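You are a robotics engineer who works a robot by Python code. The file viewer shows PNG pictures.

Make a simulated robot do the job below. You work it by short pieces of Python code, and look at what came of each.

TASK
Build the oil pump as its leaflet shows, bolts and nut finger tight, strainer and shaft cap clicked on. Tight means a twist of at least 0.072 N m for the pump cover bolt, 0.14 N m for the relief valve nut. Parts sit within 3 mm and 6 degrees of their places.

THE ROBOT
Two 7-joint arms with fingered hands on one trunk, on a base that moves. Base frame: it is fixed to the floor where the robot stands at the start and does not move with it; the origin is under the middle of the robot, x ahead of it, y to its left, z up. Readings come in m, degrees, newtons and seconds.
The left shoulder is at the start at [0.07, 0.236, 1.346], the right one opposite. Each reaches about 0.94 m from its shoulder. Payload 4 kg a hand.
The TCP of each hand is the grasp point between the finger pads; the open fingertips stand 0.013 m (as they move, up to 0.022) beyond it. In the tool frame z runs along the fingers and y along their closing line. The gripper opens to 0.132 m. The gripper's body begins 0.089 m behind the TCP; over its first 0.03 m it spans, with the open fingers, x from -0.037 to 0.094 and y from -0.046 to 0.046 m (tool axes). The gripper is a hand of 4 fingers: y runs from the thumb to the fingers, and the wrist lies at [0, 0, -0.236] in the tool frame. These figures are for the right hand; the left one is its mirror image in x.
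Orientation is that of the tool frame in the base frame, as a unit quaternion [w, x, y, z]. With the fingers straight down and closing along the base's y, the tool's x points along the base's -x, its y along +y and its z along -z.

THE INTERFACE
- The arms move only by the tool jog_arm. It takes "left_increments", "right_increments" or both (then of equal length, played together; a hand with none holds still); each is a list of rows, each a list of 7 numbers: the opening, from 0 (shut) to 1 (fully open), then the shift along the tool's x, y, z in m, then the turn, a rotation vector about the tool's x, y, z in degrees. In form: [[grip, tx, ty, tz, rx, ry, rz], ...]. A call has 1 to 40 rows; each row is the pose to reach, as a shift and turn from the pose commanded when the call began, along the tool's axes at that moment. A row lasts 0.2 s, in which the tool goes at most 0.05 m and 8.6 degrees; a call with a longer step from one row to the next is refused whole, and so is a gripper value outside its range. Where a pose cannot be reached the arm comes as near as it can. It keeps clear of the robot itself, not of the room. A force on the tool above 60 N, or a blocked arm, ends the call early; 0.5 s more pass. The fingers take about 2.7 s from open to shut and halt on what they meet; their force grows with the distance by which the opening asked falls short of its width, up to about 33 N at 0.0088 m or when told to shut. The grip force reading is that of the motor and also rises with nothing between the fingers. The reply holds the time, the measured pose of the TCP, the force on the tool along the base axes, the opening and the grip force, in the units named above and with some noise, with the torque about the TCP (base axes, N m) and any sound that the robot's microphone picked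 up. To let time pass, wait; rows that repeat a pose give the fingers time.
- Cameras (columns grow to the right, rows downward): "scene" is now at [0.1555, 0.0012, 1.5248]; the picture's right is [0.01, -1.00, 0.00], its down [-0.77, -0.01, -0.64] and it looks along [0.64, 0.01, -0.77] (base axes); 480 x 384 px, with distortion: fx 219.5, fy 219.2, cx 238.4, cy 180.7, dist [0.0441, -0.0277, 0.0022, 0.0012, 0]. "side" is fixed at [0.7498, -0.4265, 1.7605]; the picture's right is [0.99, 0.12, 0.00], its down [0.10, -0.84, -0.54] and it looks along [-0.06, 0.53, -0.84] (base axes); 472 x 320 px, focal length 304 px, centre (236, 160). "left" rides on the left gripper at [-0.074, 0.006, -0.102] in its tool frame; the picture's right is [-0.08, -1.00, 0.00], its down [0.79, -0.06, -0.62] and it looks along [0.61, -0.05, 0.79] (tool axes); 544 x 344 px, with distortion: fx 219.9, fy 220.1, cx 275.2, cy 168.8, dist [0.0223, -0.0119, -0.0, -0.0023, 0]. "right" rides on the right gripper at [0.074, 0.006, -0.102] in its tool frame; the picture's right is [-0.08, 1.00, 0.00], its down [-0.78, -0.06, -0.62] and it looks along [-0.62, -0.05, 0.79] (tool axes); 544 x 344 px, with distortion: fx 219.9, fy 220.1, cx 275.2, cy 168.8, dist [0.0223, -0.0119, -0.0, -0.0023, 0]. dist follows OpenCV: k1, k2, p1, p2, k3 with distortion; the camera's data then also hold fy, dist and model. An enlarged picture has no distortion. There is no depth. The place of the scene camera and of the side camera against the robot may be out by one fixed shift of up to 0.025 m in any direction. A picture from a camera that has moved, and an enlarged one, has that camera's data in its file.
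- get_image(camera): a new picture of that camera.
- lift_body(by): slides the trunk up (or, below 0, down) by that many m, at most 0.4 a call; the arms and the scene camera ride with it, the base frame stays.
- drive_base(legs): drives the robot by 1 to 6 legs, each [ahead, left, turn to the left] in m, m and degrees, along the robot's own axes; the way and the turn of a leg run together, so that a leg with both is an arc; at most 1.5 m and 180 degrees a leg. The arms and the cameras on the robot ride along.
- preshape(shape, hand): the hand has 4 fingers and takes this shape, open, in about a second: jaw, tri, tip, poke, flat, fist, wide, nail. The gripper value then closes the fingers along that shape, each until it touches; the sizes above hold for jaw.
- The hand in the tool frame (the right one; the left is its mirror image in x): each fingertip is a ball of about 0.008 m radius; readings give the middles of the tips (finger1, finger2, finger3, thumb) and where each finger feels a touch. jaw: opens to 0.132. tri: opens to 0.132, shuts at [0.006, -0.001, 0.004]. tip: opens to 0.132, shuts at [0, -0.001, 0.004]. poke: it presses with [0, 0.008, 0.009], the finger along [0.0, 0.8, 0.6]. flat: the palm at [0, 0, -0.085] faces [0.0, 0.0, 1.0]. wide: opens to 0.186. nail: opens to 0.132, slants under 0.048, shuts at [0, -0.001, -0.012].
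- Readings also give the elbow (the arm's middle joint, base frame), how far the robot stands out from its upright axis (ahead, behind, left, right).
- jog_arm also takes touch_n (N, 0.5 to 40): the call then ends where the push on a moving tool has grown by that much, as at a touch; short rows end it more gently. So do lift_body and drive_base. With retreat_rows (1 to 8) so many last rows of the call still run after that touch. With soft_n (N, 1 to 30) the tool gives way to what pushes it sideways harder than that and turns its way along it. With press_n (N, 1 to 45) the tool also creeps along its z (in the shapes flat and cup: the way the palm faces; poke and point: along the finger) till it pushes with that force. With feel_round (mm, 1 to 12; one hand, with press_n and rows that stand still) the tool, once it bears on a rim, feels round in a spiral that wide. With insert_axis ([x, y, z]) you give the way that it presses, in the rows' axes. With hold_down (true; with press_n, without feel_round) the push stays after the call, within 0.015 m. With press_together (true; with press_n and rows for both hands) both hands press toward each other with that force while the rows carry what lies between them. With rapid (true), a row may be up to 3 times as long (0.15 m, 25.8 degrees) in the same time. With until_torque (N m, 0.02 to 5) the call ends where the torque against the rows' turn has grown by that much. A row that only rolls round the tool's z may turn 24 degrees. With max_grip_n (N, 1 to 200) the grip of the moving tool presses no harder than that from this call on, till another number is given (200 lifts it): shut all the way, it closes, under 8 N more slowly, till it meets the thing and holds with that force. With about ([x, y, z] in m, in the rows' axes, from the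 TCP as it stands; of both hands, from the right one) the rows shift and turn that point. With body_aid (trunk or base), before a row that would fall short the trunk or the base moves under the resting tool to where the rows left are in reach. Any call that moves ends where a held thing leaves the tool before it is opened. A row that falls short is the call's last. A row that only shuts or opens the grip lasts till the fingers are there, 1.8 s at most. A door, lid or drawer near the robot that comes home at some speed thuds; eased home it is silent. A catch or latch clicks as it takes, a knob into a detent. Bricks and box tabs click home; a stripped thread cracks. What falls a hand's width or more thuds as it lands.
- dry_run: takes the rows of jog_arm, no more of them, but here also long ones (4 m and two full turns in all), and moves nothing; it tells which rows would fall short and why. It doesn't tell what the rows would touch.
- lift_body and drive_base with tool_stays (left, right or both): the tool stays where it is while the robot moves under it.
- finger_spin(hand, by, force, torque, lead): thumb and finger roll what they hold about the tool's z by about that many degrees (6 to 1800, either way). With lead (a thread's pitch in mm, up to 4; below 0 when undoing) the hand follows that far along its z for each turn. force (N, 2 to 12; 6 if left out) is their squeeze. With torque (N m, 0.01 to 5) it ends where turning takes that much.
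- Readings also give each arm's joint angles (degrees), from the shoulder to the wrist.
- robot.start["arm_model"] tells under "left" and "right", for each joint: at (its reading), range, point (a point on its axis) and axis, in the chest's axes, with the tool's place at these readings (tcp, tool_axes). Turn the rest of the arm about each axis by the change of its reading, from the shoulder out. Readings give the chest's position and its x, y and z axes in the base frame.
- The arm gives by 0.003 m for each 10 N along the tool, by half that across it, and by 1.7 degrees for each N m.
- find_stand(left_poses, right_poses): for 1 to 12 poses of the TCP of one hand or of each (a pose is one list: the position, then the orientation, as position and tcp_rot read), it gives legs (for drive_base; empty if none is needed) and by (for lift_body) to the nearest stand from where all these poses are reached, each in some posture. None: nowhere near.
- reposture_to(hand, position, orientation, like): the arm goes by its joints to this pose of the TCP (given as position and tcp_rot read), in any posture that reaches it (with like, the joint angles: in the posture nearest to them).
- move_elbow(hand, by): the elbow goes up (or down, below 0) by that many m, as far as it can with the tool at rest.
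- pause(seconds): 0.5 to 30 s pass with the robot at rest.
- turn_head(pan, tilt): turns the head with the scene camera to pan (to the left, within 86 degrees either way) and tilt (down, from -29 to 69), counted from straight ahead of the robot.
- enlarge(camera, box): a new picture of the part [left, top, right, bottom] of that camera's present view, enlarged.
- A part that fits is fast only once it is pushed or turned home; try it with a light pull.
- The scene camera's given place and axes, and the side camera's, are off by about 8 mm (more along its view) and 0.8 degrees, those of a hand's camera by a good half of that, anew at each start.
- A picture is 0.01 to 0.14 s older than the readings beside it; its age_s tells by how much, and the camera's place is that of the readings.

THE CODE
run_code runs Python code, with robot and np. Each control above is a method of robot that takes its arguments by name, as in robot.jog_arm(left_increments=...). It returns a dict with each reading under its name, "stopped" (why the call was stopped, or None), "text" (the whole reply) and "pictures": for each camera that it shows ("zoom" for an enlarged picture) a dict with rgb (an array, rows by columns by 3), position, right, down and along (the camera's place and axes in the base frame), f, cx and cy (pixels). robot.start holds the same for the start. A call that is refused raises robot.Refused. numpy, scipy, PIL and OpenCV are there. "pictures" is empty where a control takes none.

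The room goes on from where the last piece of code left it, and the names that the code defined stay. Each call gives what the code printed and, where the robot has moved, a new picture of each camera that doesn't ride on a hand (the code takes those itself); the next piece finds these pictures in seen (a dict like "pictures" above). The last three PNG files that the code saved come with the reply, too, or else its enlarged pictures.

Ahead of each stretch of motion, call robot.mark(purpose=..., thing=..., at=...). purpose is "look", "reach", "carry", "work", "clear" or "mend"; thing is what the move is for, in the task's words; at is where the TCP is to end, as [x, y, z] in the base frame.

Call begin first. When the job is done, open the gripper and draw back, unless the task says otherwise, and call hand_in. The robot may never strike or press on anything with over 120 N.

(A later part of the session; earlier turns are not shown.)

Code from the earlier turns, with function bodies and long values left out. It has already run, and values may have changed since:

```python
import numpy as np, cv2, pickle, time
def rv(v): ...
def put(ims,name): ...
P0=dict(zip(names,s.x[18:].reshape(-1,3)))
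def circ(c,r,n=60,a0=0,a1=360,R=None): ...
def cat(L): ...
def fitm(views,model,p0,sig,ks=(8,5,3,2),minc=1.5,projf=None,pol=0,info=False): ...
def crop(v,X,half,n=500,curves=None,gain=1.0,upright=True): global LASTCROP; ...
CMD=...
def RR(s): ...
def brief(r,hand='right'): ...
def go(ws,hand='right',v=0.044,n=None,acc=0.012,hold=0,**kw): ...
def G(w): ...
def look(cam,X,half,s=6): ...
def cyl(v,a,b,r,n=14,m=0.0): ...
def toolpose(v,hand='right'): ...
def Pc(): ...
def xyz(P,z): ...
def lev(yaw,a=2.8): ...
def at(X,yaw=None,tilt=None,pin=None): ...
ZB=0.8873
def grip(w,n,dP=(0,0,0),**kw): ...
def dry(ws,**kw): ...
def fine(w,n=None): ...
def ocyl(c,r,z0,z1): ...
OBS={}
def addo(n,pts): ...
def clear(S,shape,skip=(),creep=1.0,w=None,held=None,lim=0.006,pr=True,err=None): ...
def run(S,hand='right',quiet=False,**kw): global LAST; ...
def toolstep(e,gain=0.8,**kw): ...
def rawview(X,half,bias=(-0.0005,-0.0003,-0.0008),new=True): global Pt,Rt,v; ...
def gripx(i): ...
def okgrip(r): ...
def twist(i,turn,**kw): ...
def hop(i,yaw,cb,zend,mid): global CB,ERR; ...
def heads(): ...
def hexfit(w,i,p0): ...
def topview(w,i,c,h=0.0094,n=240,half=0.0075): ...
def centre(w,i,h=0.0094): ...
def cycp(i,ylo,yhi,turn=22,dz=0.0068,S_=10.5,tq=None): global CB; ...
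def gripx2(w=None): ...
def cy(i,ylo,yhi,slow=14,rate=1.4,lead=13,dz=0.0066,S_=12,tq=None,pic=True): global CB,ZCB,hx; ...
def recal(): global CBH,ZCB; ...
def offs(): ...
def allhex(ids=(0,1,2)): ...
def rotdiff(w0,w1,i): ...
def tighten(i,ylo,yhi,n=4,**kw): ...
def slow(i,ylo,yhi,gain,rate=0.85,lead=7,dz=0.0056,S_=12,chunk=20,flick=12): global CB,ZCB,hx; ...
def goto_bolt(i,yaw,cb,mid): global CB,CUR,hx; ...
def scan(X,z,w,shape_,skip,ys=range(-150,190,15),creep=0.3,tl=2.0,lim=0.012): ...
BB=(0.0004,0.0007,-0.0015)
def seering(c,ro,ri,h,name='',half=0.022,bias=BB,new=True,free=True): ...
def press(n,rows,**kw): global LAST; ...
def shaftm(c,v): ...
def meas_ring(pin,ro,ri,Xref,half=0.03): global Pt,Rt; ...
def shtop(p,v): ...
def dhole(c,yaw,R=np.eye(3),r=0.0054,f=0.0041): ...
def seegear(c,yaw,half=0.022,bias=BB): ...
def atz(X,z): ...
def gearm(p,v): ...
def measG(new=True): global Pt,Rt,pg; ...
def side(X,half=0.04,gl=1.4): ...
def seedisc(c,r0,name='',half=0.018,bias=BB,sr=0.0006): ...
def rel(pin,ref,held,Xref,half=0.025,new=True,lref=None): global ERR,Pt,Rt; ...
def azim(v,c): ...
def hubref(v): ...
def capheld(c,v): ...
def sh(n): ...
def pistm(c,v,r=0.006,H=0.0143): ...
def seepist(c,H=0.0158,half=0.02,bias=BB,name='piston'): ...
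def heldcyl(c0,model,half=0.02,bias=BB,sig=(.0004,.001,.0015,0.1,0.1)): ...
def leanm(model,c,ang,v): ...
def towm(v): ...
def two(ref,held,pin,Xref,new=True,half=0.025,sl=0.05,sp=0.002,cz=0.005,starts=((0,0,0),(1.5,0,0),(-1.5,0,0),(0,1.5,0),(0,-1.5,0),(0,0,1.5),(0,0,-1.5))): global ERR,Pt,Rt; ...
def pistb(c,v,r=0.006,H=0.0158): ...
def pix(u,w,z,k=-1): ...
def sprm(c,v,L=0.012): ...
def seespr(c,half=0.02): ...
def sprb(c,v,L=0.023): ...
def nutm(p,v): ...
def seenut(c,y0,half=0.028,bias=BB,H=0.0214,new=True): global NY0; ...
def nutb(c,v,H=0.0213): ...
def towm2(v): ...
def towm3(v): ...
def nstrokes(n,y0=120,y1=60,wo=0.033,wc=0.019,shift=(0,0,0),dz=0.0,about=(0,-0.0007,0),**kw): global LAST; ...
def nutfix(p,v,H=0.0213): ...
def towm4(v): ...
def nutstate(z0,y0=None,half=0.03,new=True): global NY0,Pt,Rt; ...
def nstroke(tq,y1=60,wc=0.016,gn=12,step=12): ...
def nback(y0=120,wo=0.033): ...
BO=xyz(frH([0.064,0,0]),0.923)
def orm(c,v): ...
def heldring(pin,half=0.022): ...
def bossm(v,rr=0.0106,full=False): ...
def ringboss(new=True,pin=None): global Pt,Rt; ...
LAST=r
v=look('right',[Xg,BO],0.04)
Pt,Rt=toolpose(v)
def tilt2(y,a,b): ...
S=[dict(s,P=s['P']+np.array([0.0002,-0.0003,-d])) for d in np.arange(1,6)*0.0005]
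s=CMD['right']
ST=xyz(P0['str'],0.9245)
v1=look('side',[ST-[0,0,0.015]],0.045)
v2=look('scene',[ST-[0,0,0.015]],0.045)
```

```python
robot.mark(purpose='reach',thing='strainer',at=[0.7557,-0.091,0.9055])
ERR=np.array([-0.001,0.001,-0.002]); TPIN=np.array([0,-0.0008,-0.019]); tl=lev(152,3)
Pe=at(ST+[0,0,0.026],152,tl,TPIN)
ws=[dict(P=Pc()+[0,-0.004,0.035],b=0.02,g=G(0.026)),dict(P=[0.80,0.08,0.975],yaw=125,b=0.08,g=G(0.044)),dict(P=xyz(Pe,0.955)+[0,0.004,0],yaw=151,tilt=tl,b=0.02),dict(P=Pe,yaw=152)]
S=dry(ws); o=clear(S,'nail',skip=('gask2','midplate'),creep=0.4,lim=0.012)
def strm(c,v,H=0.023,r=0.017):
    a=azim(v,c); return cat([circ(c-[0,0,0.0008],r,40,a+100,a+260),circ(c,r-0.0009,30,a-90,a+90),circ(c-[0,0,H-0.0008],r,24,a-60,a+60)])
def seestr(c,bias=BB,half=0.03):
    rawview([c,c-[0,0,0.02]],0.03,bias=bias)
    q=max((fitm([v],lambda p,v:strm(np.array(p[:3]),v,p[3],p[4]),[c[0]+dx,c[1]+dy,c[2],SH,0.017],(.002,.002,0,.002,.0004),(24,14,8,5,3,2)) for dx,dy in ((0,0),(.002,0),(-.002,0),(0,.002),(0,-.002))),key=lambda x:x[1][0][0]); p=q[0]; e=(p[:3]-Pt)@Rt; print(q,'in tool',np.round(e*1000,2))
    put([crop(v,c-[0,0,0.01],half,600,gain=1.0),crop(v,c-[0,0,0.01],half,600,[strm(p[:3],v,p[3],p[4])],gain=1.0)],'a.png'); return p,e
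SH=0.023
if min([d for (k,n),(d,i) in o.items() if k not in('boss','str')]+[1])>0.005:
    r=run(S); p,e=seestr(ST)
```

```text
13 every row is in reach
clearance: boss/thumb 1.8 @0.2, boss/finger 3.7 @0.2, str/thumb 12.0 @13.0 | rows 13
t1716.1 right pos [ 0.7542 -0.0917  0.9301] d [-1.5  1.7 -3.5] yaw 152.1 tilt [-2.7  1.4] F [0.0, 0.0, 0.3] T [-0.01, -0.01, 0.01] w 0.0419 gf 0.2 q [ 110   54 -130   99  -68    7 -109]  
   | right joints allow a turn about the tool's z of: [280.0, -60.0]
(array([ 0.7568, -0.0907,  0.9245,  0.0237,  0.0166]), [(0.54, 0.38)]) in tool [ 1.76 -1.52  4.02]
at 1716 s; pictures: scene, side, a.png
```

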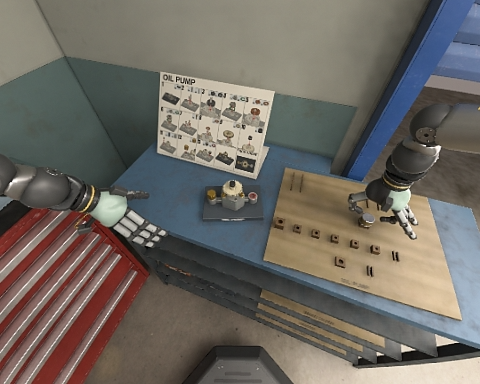

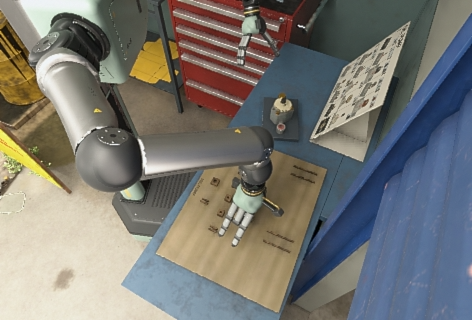

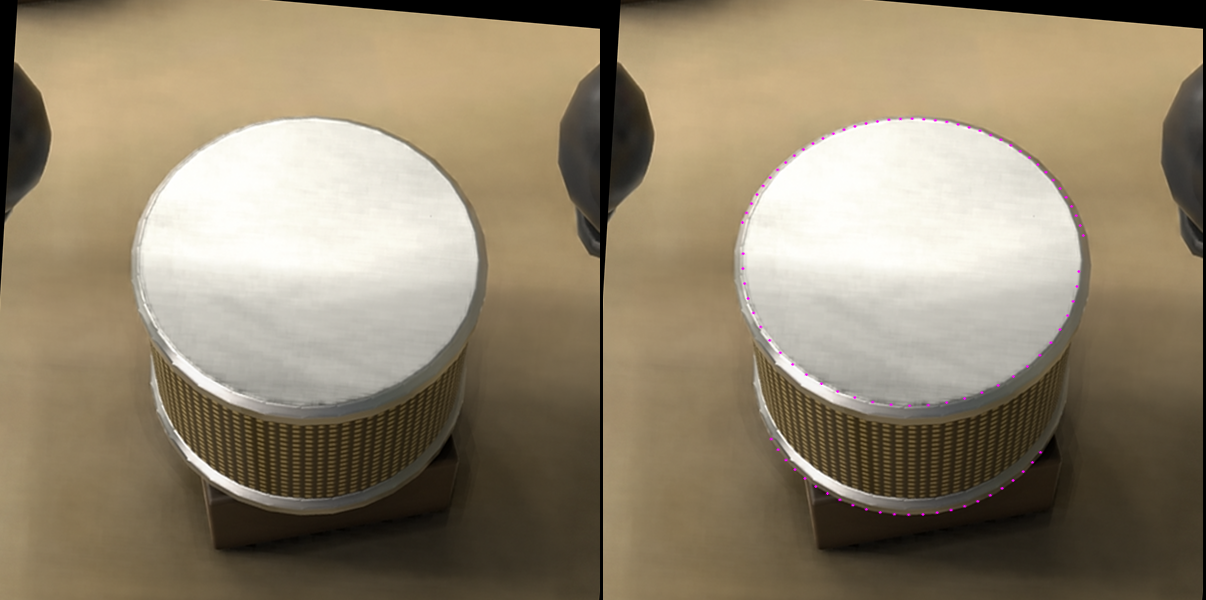

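```python
def strm(c,v,H=0.023,r=0.017):
    a=azim(v,c); return cat([circ(c-[0,0,0.0008],r,40,a+100,a+260),circ(c-[0,0,0.0019],r,24,a-60,a+60),circ(c-[0,0,H-0.0008],r,24,a-60,a+60)])
r=toolstep(e-TPIN,gain=0.85)
p,e=seestr(p[:3]); brief(LAST); print(np.array(LAST['right_fingertips'])*1000)
```

```text
(array([ 0.7563, -0.0896,  0.9245,  0.0238,  0.017 ]), [(0.68, 0.23)]) in tool [ -0.32  -1.34 -15.09]
t1717.6 right pos [ 0.7552 -0.0923  0.911 ] d [-1.5  2.3  0.5] yaw 152.1 tilt [-2.6  1.4] F [-1.0, 0.2, 0.2] T [0.0, -0.02, 0.01] w 0.0419 gf 0.0 q [ 104   54 -125   97  -68    4 -111]  
   | right joints allow a turn about the tool's z of: [280.0, -60.0]
[[ 22.4 102.9 -11.9]
 [ -0.2  30.3 -11.3]
 [-23.3 101.  -10.2]
 [  0.3 -32.  -12.1]]
at 1718 s; pictures: scene, side, a.png
```

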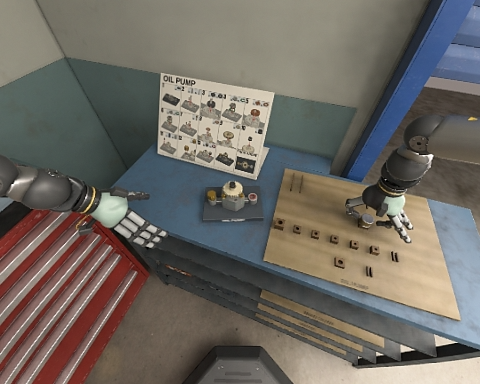

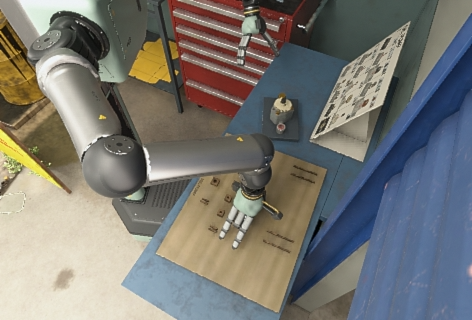

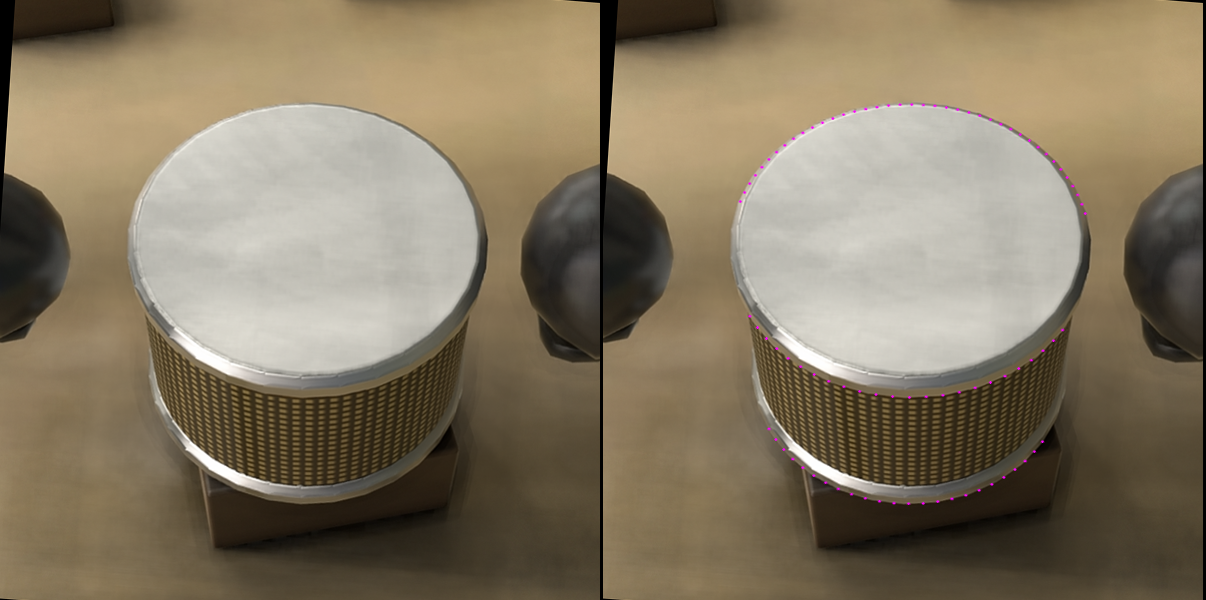

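```python
SH=0.0238
r=toolstep(np.array([-0.0002,-0.0005,0.0033]),gain=1.0)
p,e=seestr(p[:3])
if abs(e[0])<0.0013 and abs(e[1]+0.0008)<0.0015:
    r=grip(0.029,6,dP=RR(CMD['right'])@np.array([0.6*e[0],0,0]) if abs(e[0])>0.0006 else (0,0,0)); p,e=seestr(p[:3])
```

```text
(array([ 0.7566, -0.0887,  0.9245,  0.0239,  0.0171]), [(0.68, 0.31)]) in tool [ -2.06  -1.42 -18.39]
at 1719 s; pictures: scene, side, a.png
```

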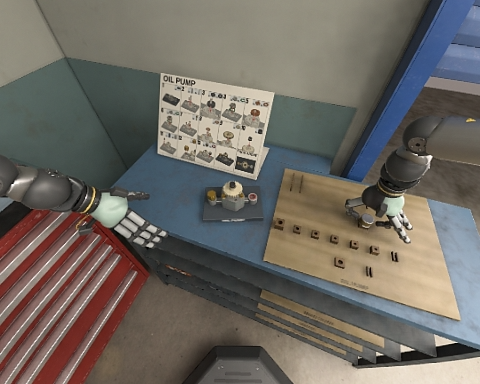

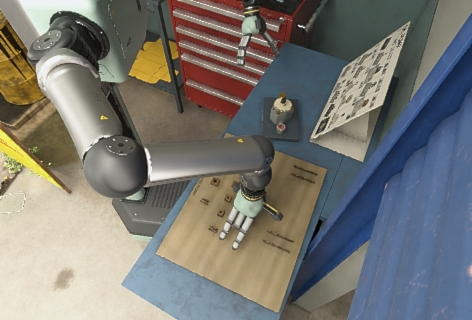

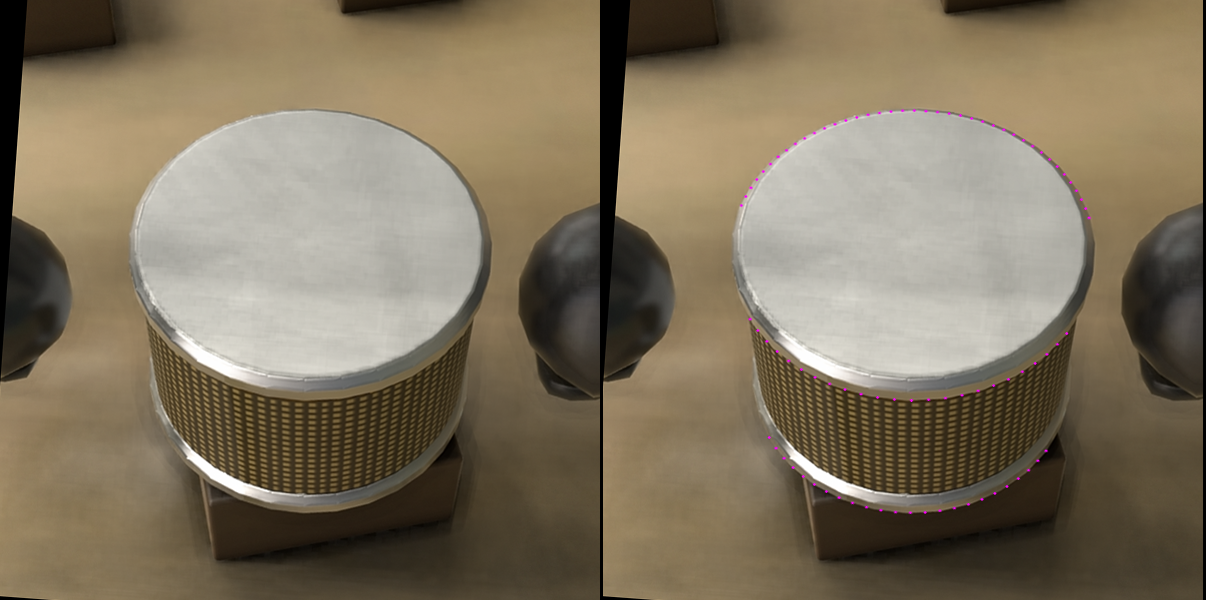

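```python
r=toolstep(np.array([-0.0014,-0.0004,0]),gain=1.0)
p,e=seestr(p[:3])
if abs(e[0])<0.0014 and abs(e[1]+0.0008)<0.0018:
    r=grip(0.029,6); p,e=seestr(p[:3])
```

```text
(array([ 0.7563, -0.0909,  0.9245,  0.0237,  0.017 ]), [(0.7, 0.38)]) in tool [ -0.29  -0.86 -19.57]
t1720.9 right pos [ 0.7552 -0.0933  0.9063] d [-0.4 -0.  -0.9] yaw 152.1 tilt [-2.6  1.4] F [0.6, -0.1, -0.4] T [-0.01, 0.02, 0.02] w 0.0296 gf 3.6 q [ 103   54 -125   97  -67    4 -111]  
   | left_mean force: [0.06, 0.07, -0.06]
   | right_mean force: [0.05, -0.22, -0.02]
   | right_touch: [-, [0.0007, 0.0145, -0.012], -, [-0.0003, -0.0169, -0.0122]]
   | right joints allow a turn about the tool's z of: [280.0, -60.0]
[[ 23.1  99.2  -8.9]
 [  0.5  21.2 -11.2]
 [-23.4 100.7 -11.4]
 [  0.3 -25.1 -11.7]]
(array([ 0.7564, -0.0906,  0.9245,  0.0238,  0.017 ]), [(0.7, 0.31)]) in tool [ -0.27  -1.07 -19.79]
at 1721 s; pictures: scene, side, a.png
```

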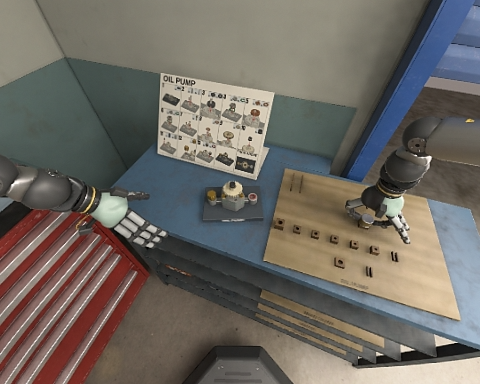

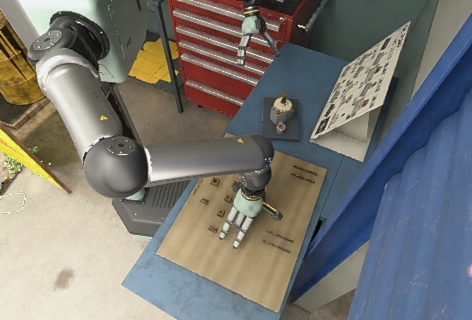

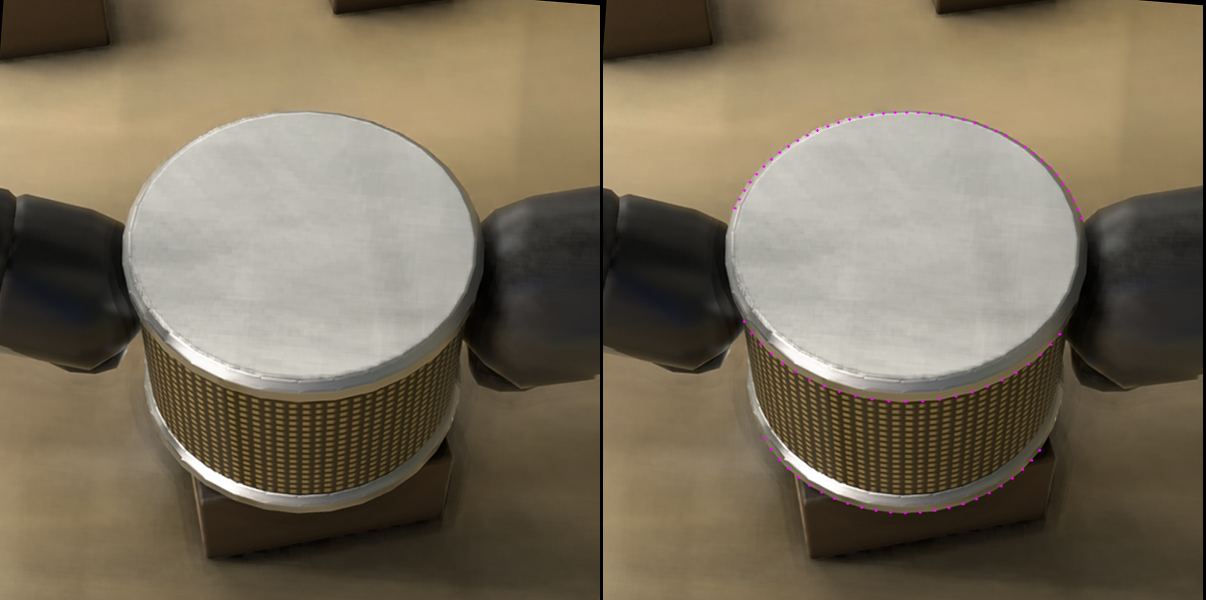

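```python
robot.mark(purpose='carry',thing='strainer',at=[0.835,0.243,0.928])
r=go(dict(P=Pc()+[0,0,0.024]),acc=0.003,v=0.008); OBS.pop('str'); addo('blk_str',ocyl(ST,0.02,ZB,0.899))
def strc(c,v): return strm(c,v,0.0238,0.017)
def heldstr(pin,half=0.03):
    rawview([np.array(LAST['right_position'])+[0,0,0.008]],0.04,bias=BB); c0=Pt+Rt@pin
    m=lambda p,v:leanm(strc,np.array(p[:3]),p[3:5],v)
    q=max((fitm([v],m,[*(c0+Rt@np.array(d)*0.001),0,0],(.001,.001,.001,0.05,0.05),(20,12,8,5,3,2)) for d in ((0,0,0),(1,0,0),(-1,0,0),(0,1,0),(0,-1,0))),key=lambda x:x[1][0][0]); p=q[0]; e=(p[:3]-Pt)@Rt
    print(q[1],'lean',np.round(np.degrees(p[3:5]),1),'in tool',np.round(e*1000,2)); return e,p,crop(v,c0-[0,0,0.012],half,600,[m(p,v)],gain=1.0)
e,p,im=heldstr(np.array([-0.0003,-0.0011,-0.0197]))
c=p[:3]; v2=look('scene',[c-[0,0,0.02]],0.045)
put([im,crop(v2,c-[0,0,.02],0.035,600,[circ(c,0.017),circ(c-[0,0,0.0238],0.017),circ(c-[0,0,0.0358],0.007)],gain=1.2)],'a.png')
```

```text
t1722.6 right pos [ 0.7551 -0.0908  0.9308] d [-0.5  2.5 -0.4] yaw 152.1 tilt [-2.6  1.4] F [0.4, -0.5, -0.5] T [-0.02, -0.01, -0.03] w 0.0286 gf 0.4 q [ 106   55 -124   98  -70    5 -110]  
   | right_touch: [-, [0.0005, 0.0152, -0.0112], -, [0.0002, -0.0164, -0.0126]]
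   | right joints allow a turn about the tool's z of: [280.0, -60.0]
[(0.47, 0.44)] lean [-1.4 -0.9] in tool [ -0.49  -0.68 -19.41]
at 1723 s; pictures: scene, side, a.png
```

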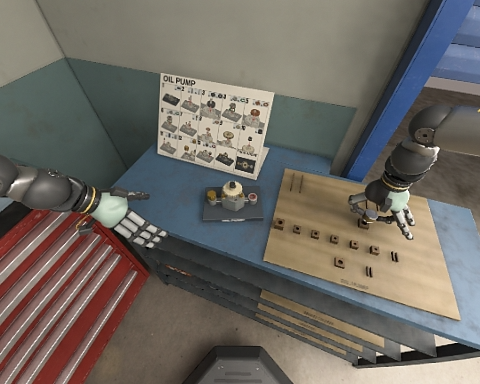

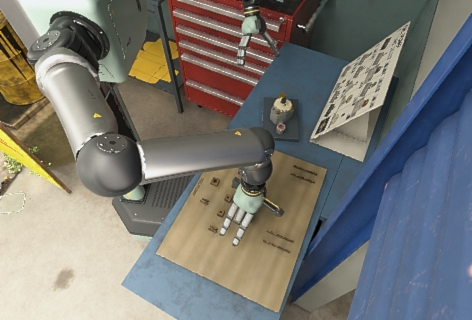

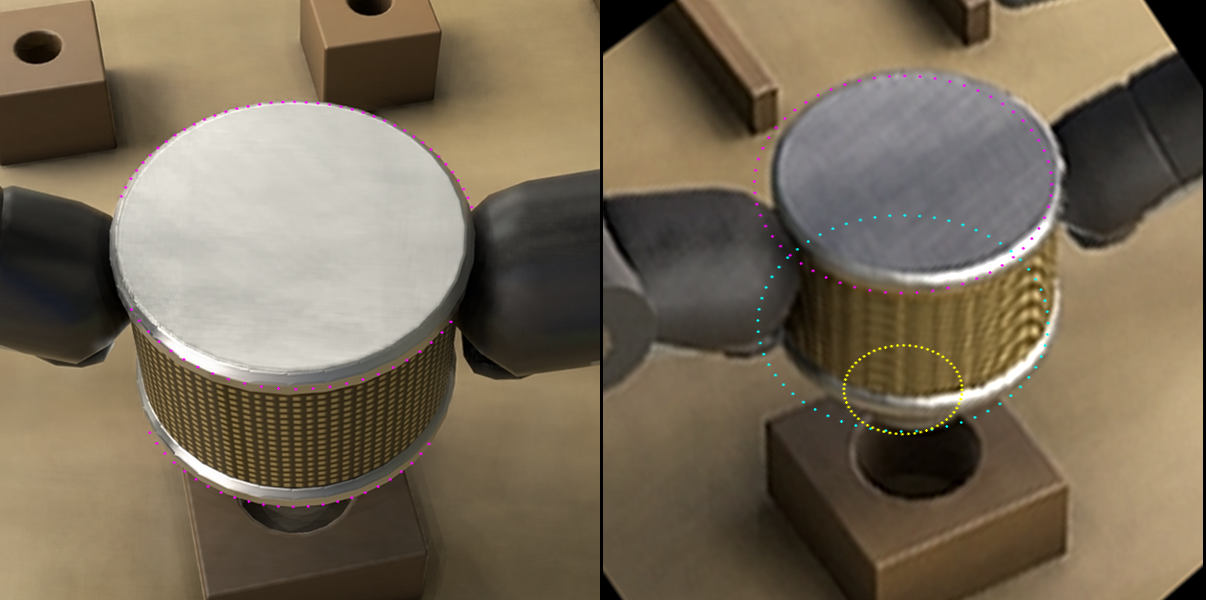

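```python
r=run([dict(CMD['right'],g=G(0.0255))],max_grip_n=4.5)
tl=lev(100,2.4); Rn=RR(dict(yaw=100,tilt=tl)); TP=np.array([-0.0004,-0.0008,-0.0194]); TB=TP+Rn.T@np.array([0,0,-0.0372]); ERR=np.array([0.0005,0.0005,-0.0022])
Pe=at(BO+[0,0,0.007],100,tl,TB)
ws=[dict(P=[0.765,-0.05,0.965],yaw=143,tilt=lev(143,2.4),b=0.04),dict(P=[0.825,0.17,0.975],yaw=103,tilt=tl,b=0.05),dict(P=xyz(Pe,0.965)+[0,-0.003,0],yaw=100,b=0.015),dict(P=Pe)]
heldS=np.array([[rr*np.cos(a),rr*np.sin(a)-0.001,z] for a in np.linspace(0,6.28,13) for rr,z in ((0.017,-0.019),(0.017,-0.008),(0.017,0.0045),(0.007,0.018))])
S=dry(ws,v=0.035,acc=0.007); o=clear(S,'nail',skip=('gask2','midplate'),creep=1.0,lim=0.015,w=0.029,held=heldS)
if min([d for (k,n),(d,i) in o.items() if k not in('boss','blk_str')]+[1])>0.006 and r['right_grip_width']>0.026:
    r=run(S); rawview([BO,xyz(BO,0.905),xyz(BO,0.96)],0.032,bias=(0.0006,0.0008,-0.0016)); v2=look('scene',[xyz(BO,0.94)],0.05)
    put([crop(v,xyz(BO,0.935),0.036,700,[bossm(v)],gain=1.1),crop(v2,xyz(BO,0.94),0.045,600,gain=1.3)],'a.png')
```

```text
t1723.3 right pos [ 0.7548 -0.091   0.9304] d [-0.8  2.3 -0.8] yaw 152.1 tilt [-2.6  1.4] F [0.3, -0.6, -0.2] T [0.01, 0.02, 0.0] w 0.0282 gf 4.6 q [ 106   55 -124   98  -70    5 -110]  
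   | left_mean force: [-0.02, 0.21, -0.02]
   | right_mean force: [-0.11, -0.05, -0.38]
   | right_touch: [-, [-0.0009, 0.016, -0.0115], -, [-0.0003, -0.0171, -0.012]]
   | right joints allow a turn about the tool's z of: [280.0, -60.0]
16 every row is in reach
clearance: boss/held 6.6 @16.0, blk_str/held 12.1 @0.2, covr/held 14.9 @16.0 | rows 16
t1727.7 right pos [0.8329 0.2432 0.9489] d [-0.1  1.  -1.2] yaw 100.4 tilt [-0.7  2.1] F [-0.2, 0.4, 0.7] T [0.0, 0.01, 0.01] w 0.028 gf 4.6 q [  99    8 -114   73  -72   17  -34]  
   | right_touch: [-, [0.0001, 0.0145, -0.0126], -, [0.0006, -0.0164, -0.0123]]
   | right joints allow a turn about the tool's z of: [210.0, -160.0]
at 1728 s; pictures: scene, side, a.png
```

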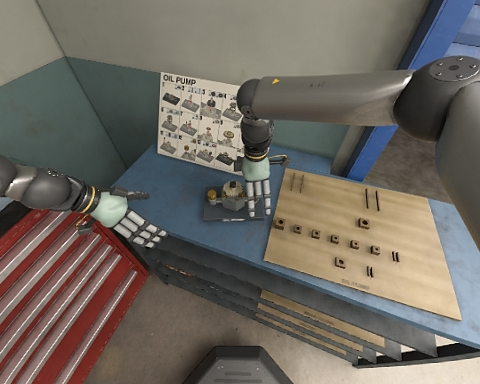

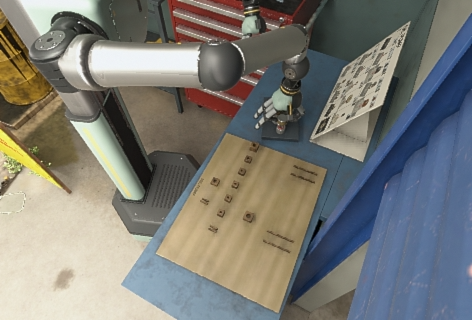

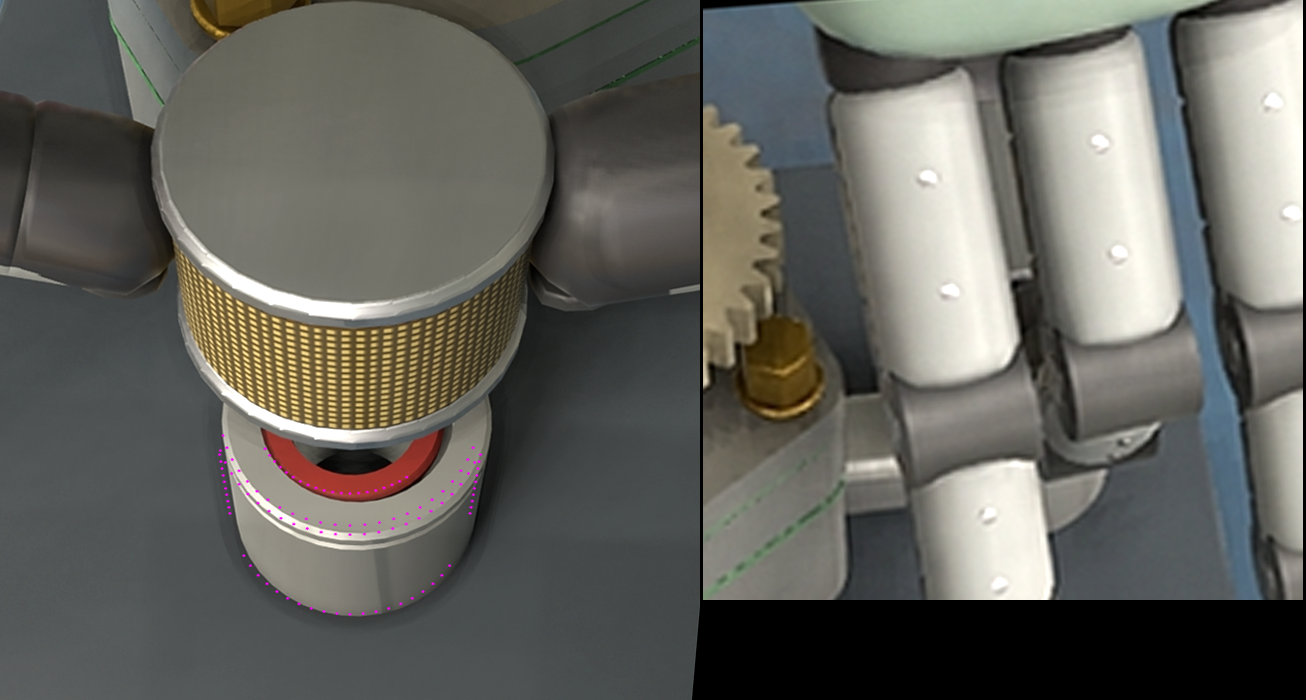

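```python
def bossm2(v,top=True):
    a=azim(v,BO); Z=lambda z:xyz(BO,z)
    L=[circ(Z(0.9222),0.015,24,a-60,a+60),cyl(v,Z(0.901),Z(0.914),0.015,10),circ(Z(0.8990),0.015,20,a-60,a+60),circ(BO,0.0143,24,a-60,a+60)]
    if top: L.append(circ(BO,0.01087,16,a-45,a+45))
    return cat(L)
def strm(c,v,H=0.0238,r=0.017):
    a=azim(v,c); return cat([circ(c-[0,0,0.0008],r,44,a+85,a+275),circ(c,r-0.0008,24,a-70,a+70),circ(c-[0,0,H-0.0008],r,30,a-75,a+75)])
def strboss(new=True,top=True,pin=None):
    global Pt,Rt
    rawview([BO,xyz(BO,0.905),xyz(BO,0.955)],0.032,bias=(0.0006,0.0008,-0.0016),new=new)
    q=max((fitm([v],lambda p,v:(lambda M:(M[0]+p[:3],M[1]))(bossm2(v,top)),np.array(d)*0.001,(.0015,.0015,.0012),ks=(20,12,6,4,3,2)) for d in ((0,0,0),(1,0,0),(-1,0,0),(0,1,0),(0,-1,0),(0,-2,0))),key=lambda x:x[1][0][0]); v['adj'][:3]-=q[0][:3]; Pt,Rt=toolpose(v)
    m=lambda p,v:leanm(strc,np.array(p[:3]),p[3:5],v); c0=Pt+Rt@(TP if pin is None else pin)
    b=max((fitm([v],m,[*(c0+Rt@np.array(d)*0.001),0,0],(.001,.001,.001,0.05,0.05),(20,12,8,5,3,2)) for d in ((0,0,0),(1,0,0),(-1,0,0),(0,1,0),(0,-1,0))),key=lambda x:x[1][0][0]); p=b[0]
    tip=p[:3]+rv(np.r_[p[3:5],0])@np.array([0,0,-0.0372])
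    print('boss',np.round(q[0]*1000,2),q[1],'drum',b[1],'top-boss',np.round((p[:3]-BO)*1000,2),'tip-boss',np.round((tip-BO)*1000,2),'lean',np.round(np.degrees(p[3:]),1),'in tool',np.round((p[:3]-Pt)@Rt*1000,2))
    cz=(p[2]+0.9)/2; put([crop(v,xyz(BO,cz),0.034,640,gain=1.1),crop(v,xyz(BO,cz),0.034,640,[m(p,v),bossm2(v,top)],gain=1.1)],'a.png'); return p,tip
p,tip=strboss(new=False)
v1=look('side',[xyz(BO,0.94)],0.05); put([crop(v1,xyz(BO,0.935),0.04,600,gain=1.3)],'b.png')
```

```text
boss [ 0.76 -0.14 -1.03] [(0.56, 0.15)] drum [(0.39, 0.53)] top-boss [-1.25  3.66 42.44] tip-boss [-1.07  5.5   5.29] lean [ 2.8 -0.3] in tool [ -2.62  -0.83 -17.15]
at 1728 s; pictures: a.png, b.png
```

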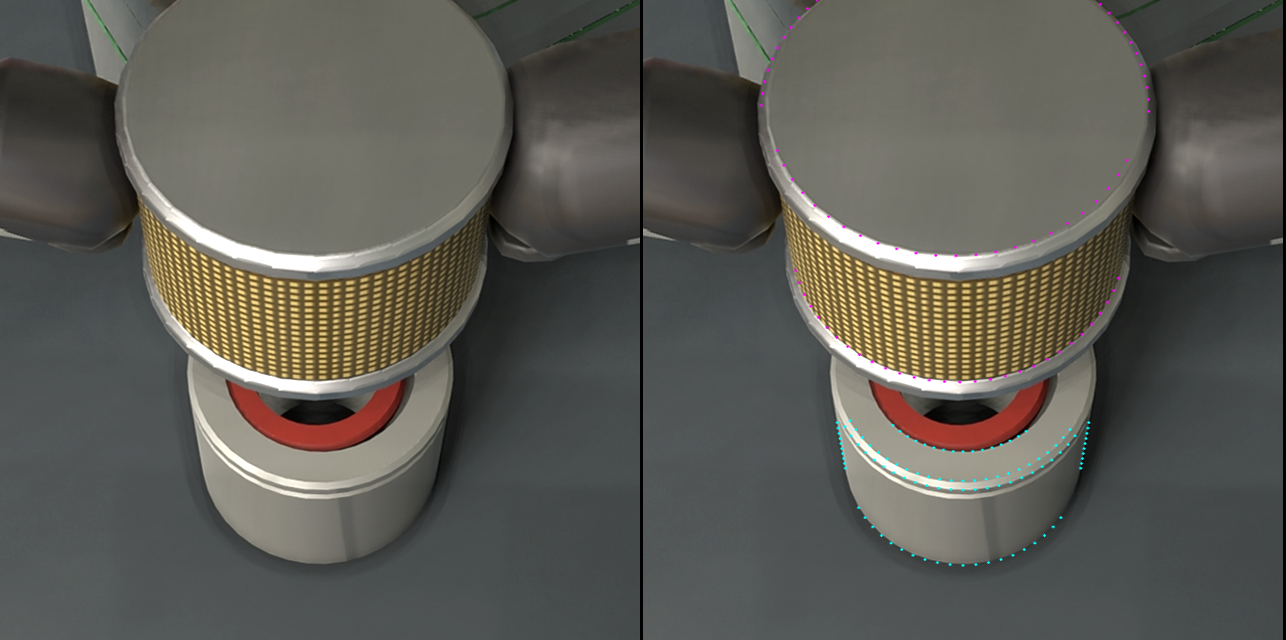

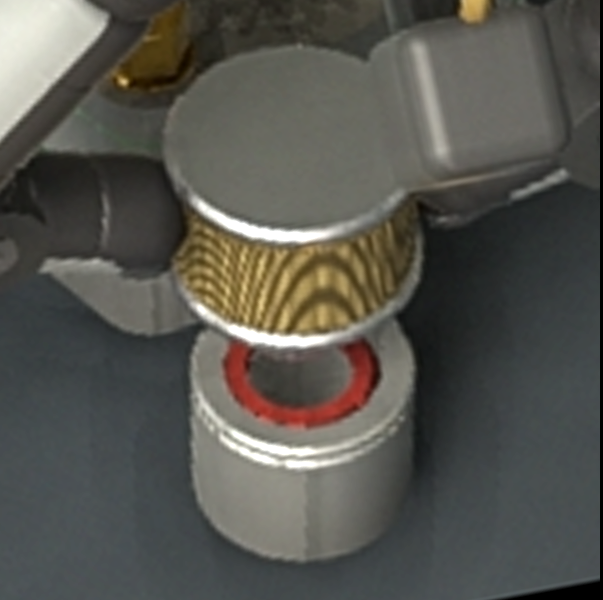

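```python
def strm(c,v,H=0.0238,r=0.017):
    a=azim(v,c); return cat([circ(c-[0,0,0.0008],r,50,a+80,a+280),circ(c-[0,0,0.0019],r,16,a-60,a+60),circ(c-[0,0,H-0.0008],r,40,a-75,a+75)])
def strboss(new=True,top=True,pin=None,l0=(0,0)):
    global Pt,Rt
    rawview([BO,xyz(BO,0.905),xyz(BO,0.96)],0.034,bias=(0.0006,0.0008,-0.0016),new=new)
    q=max((fitm([v],lambda p,v:(lambda M:(M[0]+p[:3],M[1]))(bossm2(v,top)),np.array(d)*0.001,(.0015,.0015,.0012),ks=(20,12,6,4,3,2)) for d in ((0,0,0),(1,0,0),(-1,0,0),(0,1,0),(0,-1,0),(0,-2,0))),key=lambda x:x[1][0][0]); v['adj'][:3]-=q[0][:3]; Pt,Rt=toolpose(v)
    m=lambda p,v:leanm(strc,np.array(p[:3]),p[3:5],v); c0=Pt+Rt@(TP if pin is None else pin)
    B=[fitm([v],m,[*(c0+Rt@np.array(d)*0.001),np.radians(l0[0]+lx),np.radians(l0[1])],(.0006,.0006,.0005,0.04,0.04),(8,5,3,2)) for d in ((0,0,0),(.6,0,0),(-.6,0,0)) for lx in (0,-2,2)]
    b=max(B,key=lambda x:x[1][0][0]); p=b[0]
    tip=p[:3]+rv(np.r_[p[3:5],0])@np.array([0,0,-0.0372])
    print('boss',np.round(q[0]*1000,2),q[1],'drum',b[1],'top-boss',np.round((p[:3]-BO)*1000,2),'tip-boss',np.round((tip-BO)*1000,2),'lean',np.round(np.degrees(p[3:]),1),'in tool',np.round((p[:3]-Pt)@Rt*1000,2))
    cz=(p[2]+0.91)/2; put([crop(v,xyz(BO,cz),0.036,640,gain=1.1),crop(v,xyz(BO,cz),0.036,640,[m(p,v),bossm2(v,top)],gain=1.1)],'a.png'); return p,tip
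p,tip=strboss(new=False)
```

```text
boss [ 0.76 -0.14 -1.03] [(0.56, 0.15)] drum [(0.78, 0.23)] top-boss [-0.66  1.2  45.19] tip-boss [-0.75  1.05  7.99] lean [-0.2  0.1] in tool [ -0.09  -0.87 -19.9 ]
at 1728 s; pictures: a.png
```

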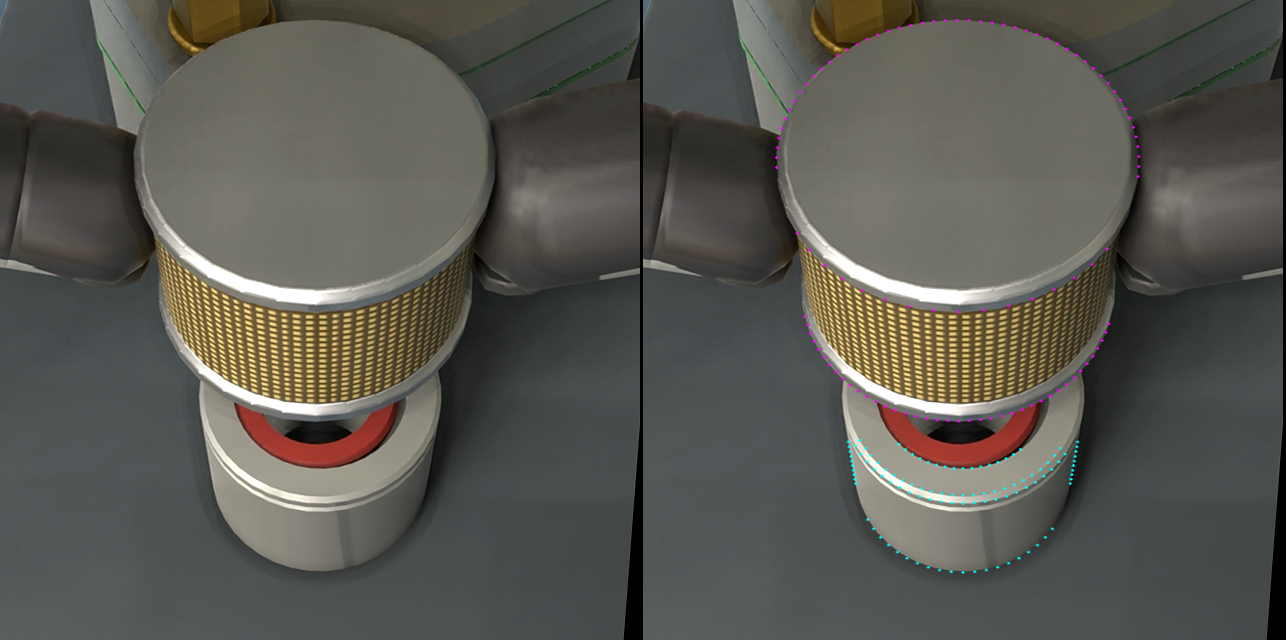

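```python
TP=np.array([-0.0001,-0.0009,-0.0199])
r=fine(dict(P=Pc()+[0.0005,-0.0010,-0.006])); p,tip=strboss()
```

```text
boss [ 0.78  0.45 -0.02] [(0.69, 0.29)] drum [(0.8, 0.22)] top-boss [ 0.7  -0.45 39.39] tip-boss [ 0.65 -0.72  2.19] lean [-0.4  0.1] in tool [ -0.07  -0.85 -19.92]
at 1729 s; pictures: scene, side, a.png
```

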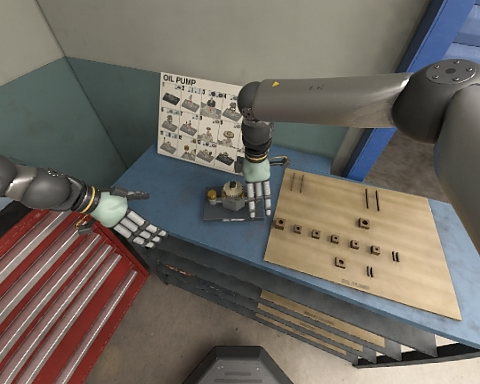

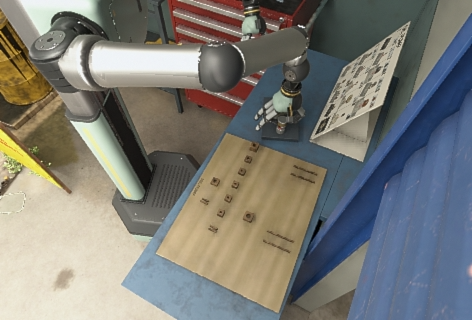

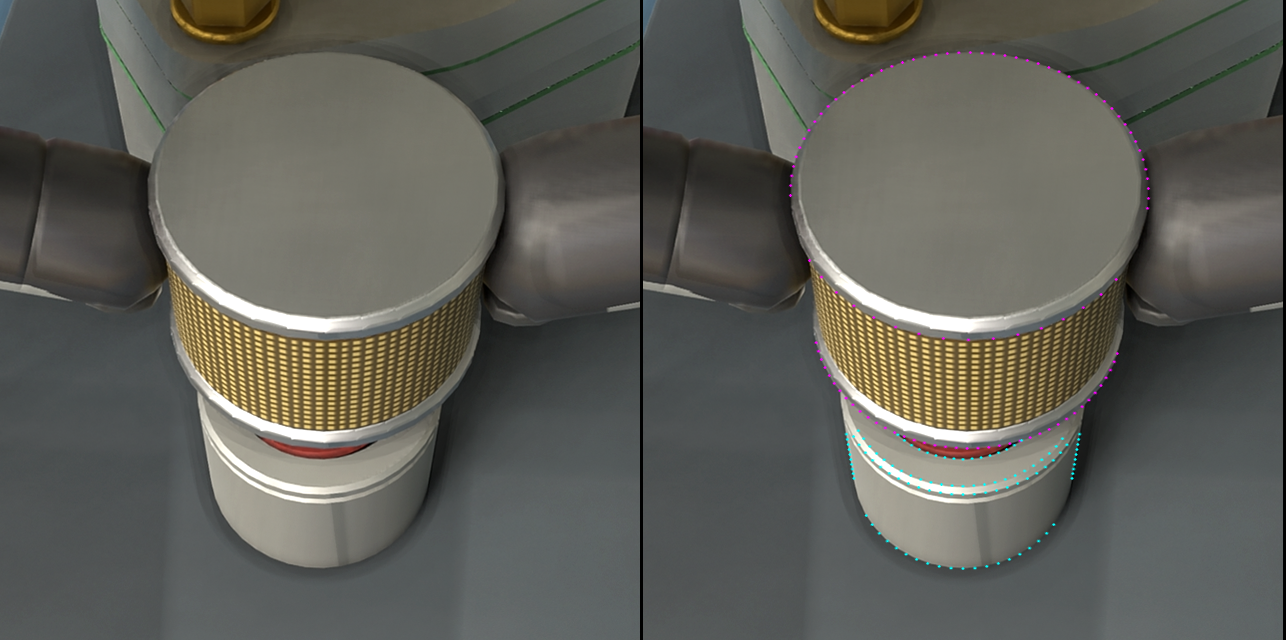

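```python
s=CMD['right']; S=[dict(s,P=s['P']+np.array([-0.0006,0.0003,-d])) for d in (0.0004,0.0012,0.0022,0.0032,0.0042,0.0054,0.0066,0.008)]
r=run(S,touch_n=2.5); p,tip=strboss(top=False)
```

```text
t1731.2 right pos [0.8328 0.2431 0.9361] d [-0.1  1.6  0. ] yaw 100.4 tilt [-0.7  2.1] F [0.2, 0.2, -0.3] T [0.01, 0.01, -0.01] w 0.0252 gf 1.8 q [  98    8 -115   73  -71   16  -35]  
   | right joints allow a turn about the tool's z of: [210.0, -160.0]
boss [ 0.51 -0.08 -0.62] [(0.57, 0.23)] drum [(0.28, 0.35)] top-boss [-0.55  0.85 32.03] tip-boss [-0.43  0.69 -5.17] lean [-0.2 -0.2] in tool [  0.12  -0.83 -19.95]
at 1731 s; pictures: scene, side, a.png
```

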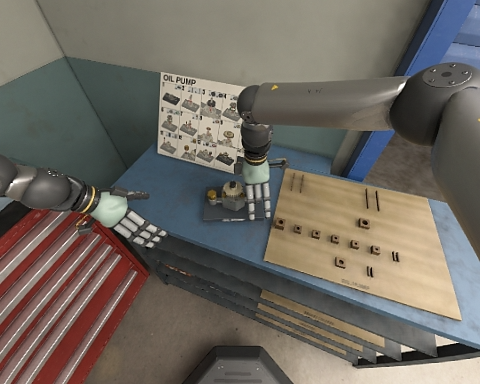

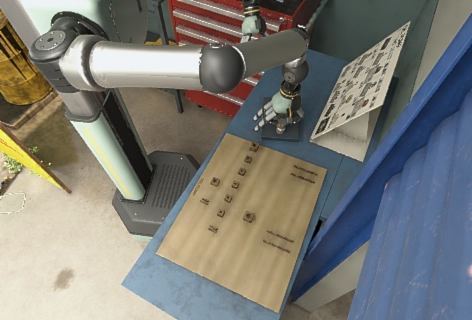

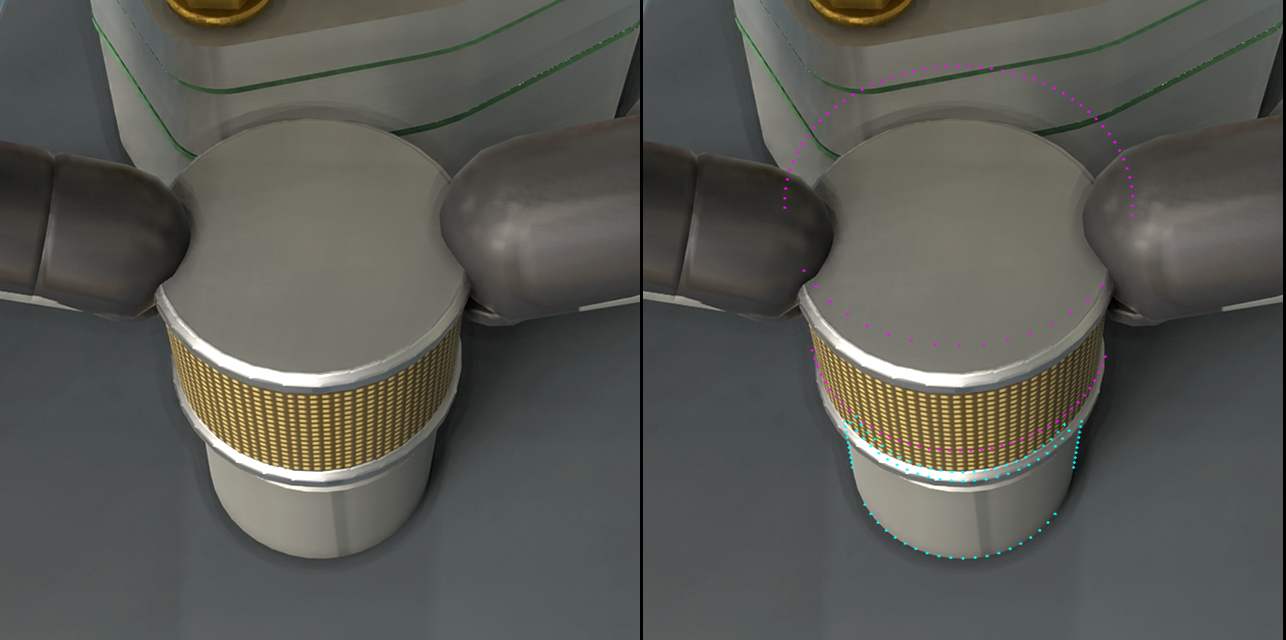

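```python
print(LAST['text'][-400:])
rawview([BO,xyz(BO,0.905),xyz(BO,0.95)],0.034,bias=(0.0006,0.0008,-0.0016))
def bossm3(v):
    a=azim(v,BO); Z=lambda z:xyz(BO,z); return cat([cyl(v,Z(0.901),Z(0.911),0.015,10),circ(Z(0.8990),0.015,30,a-75,a+75)])
def strtop(new=True,z0=0.948):
    global Pt,Rt
    rawview([BO,xyz(BO,0.905),xyz(BO,0.95)],0.034,bias=(0.0006,0.0008,-0.0016),new=new)
    q=max((fitm([v],lambda p,v:(lambda M:(M[0]+p[:3],M[1]))(bossm3(v)),np.array(d)*0.001,(.0015,.0015,.0012),ks=(20,12,6,4,3,2)) for d in ((0,0,0),(1,0,0),(-1,0,0),(0,1,0),(0,-1,0))),key=lambda x:x[1][0][0]); v['adj'][:3]-=q[0][:3]; Pt,Rt=toolpose(v)
    b=max((fitm([v],lambda p,v:strc(np.array(p),v),xyz(BO,z0+dz),(.0004,.0002,.002),(8,5,3,2)) for dz in (-.003,-.0015,0,.0015,.003)),key=lambda x:x[1][0][0]); p=b[0]
    print('boss',np.round(q[0]*1000,2),q[1],'drum',b[1],'top-boss',np.round((p-BO)*1000,2),'in tool',np.round((p-Pt)@Rt*1000,2))
    put([crop(v,xyz(BO,0.928),0.034,600,gain=1.1),crop(v,xyz(BO,0.928),0.034,600,[strc(p,v),bossm3(v)],gain=1.1)],'a.png'); return p
p=strtop(new=False); print(np.array(LAST['right_fingertips'])*1000)
v2=look('side',[xyz(BO,0.93)],0.05); put([crop(v2,xyz(BO,0.93),0.04,600,gain=1.3)],'b.png')
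```

```text
, 16.1, -34.7]
right_elbow: [0.6629, 0.0353, 1.3378]
right joints allow a turn about the tool's z of: [210.0, -160.0]
trunk travel left (down, up): [-0.783, 0.157]
robot x, y, heading: [0.2479, 0.288, 0.0]
stands out: [0.665, 0.288, 0.642, 0.333]
chest position: [0.2503, 0.2919, 1.3021]
chest axes: [[1.0, 0.0011, -0.0037], [-0.0011, 1.0, -0.0014], [0.0037, 0.0014, 1.0]]
head pan, tilt: [0.6, 50.0]
boss [ 0.52 -0.08 -0.59] [(0.8, 0.1)] drum [(0.5, 0.38)] top-boss [-0.49  0.07 24.55] in tool [  0.88  -1.04 -12.5 ]
[[ 23.5  86.4  -0.5]
 [ -0.4  20.2 -10.4]
 [-22.3  84.8  -0.5]
 [  0.1 -23.5 -13.2]]
at 1731 s; pictures: a.png, b.png
```

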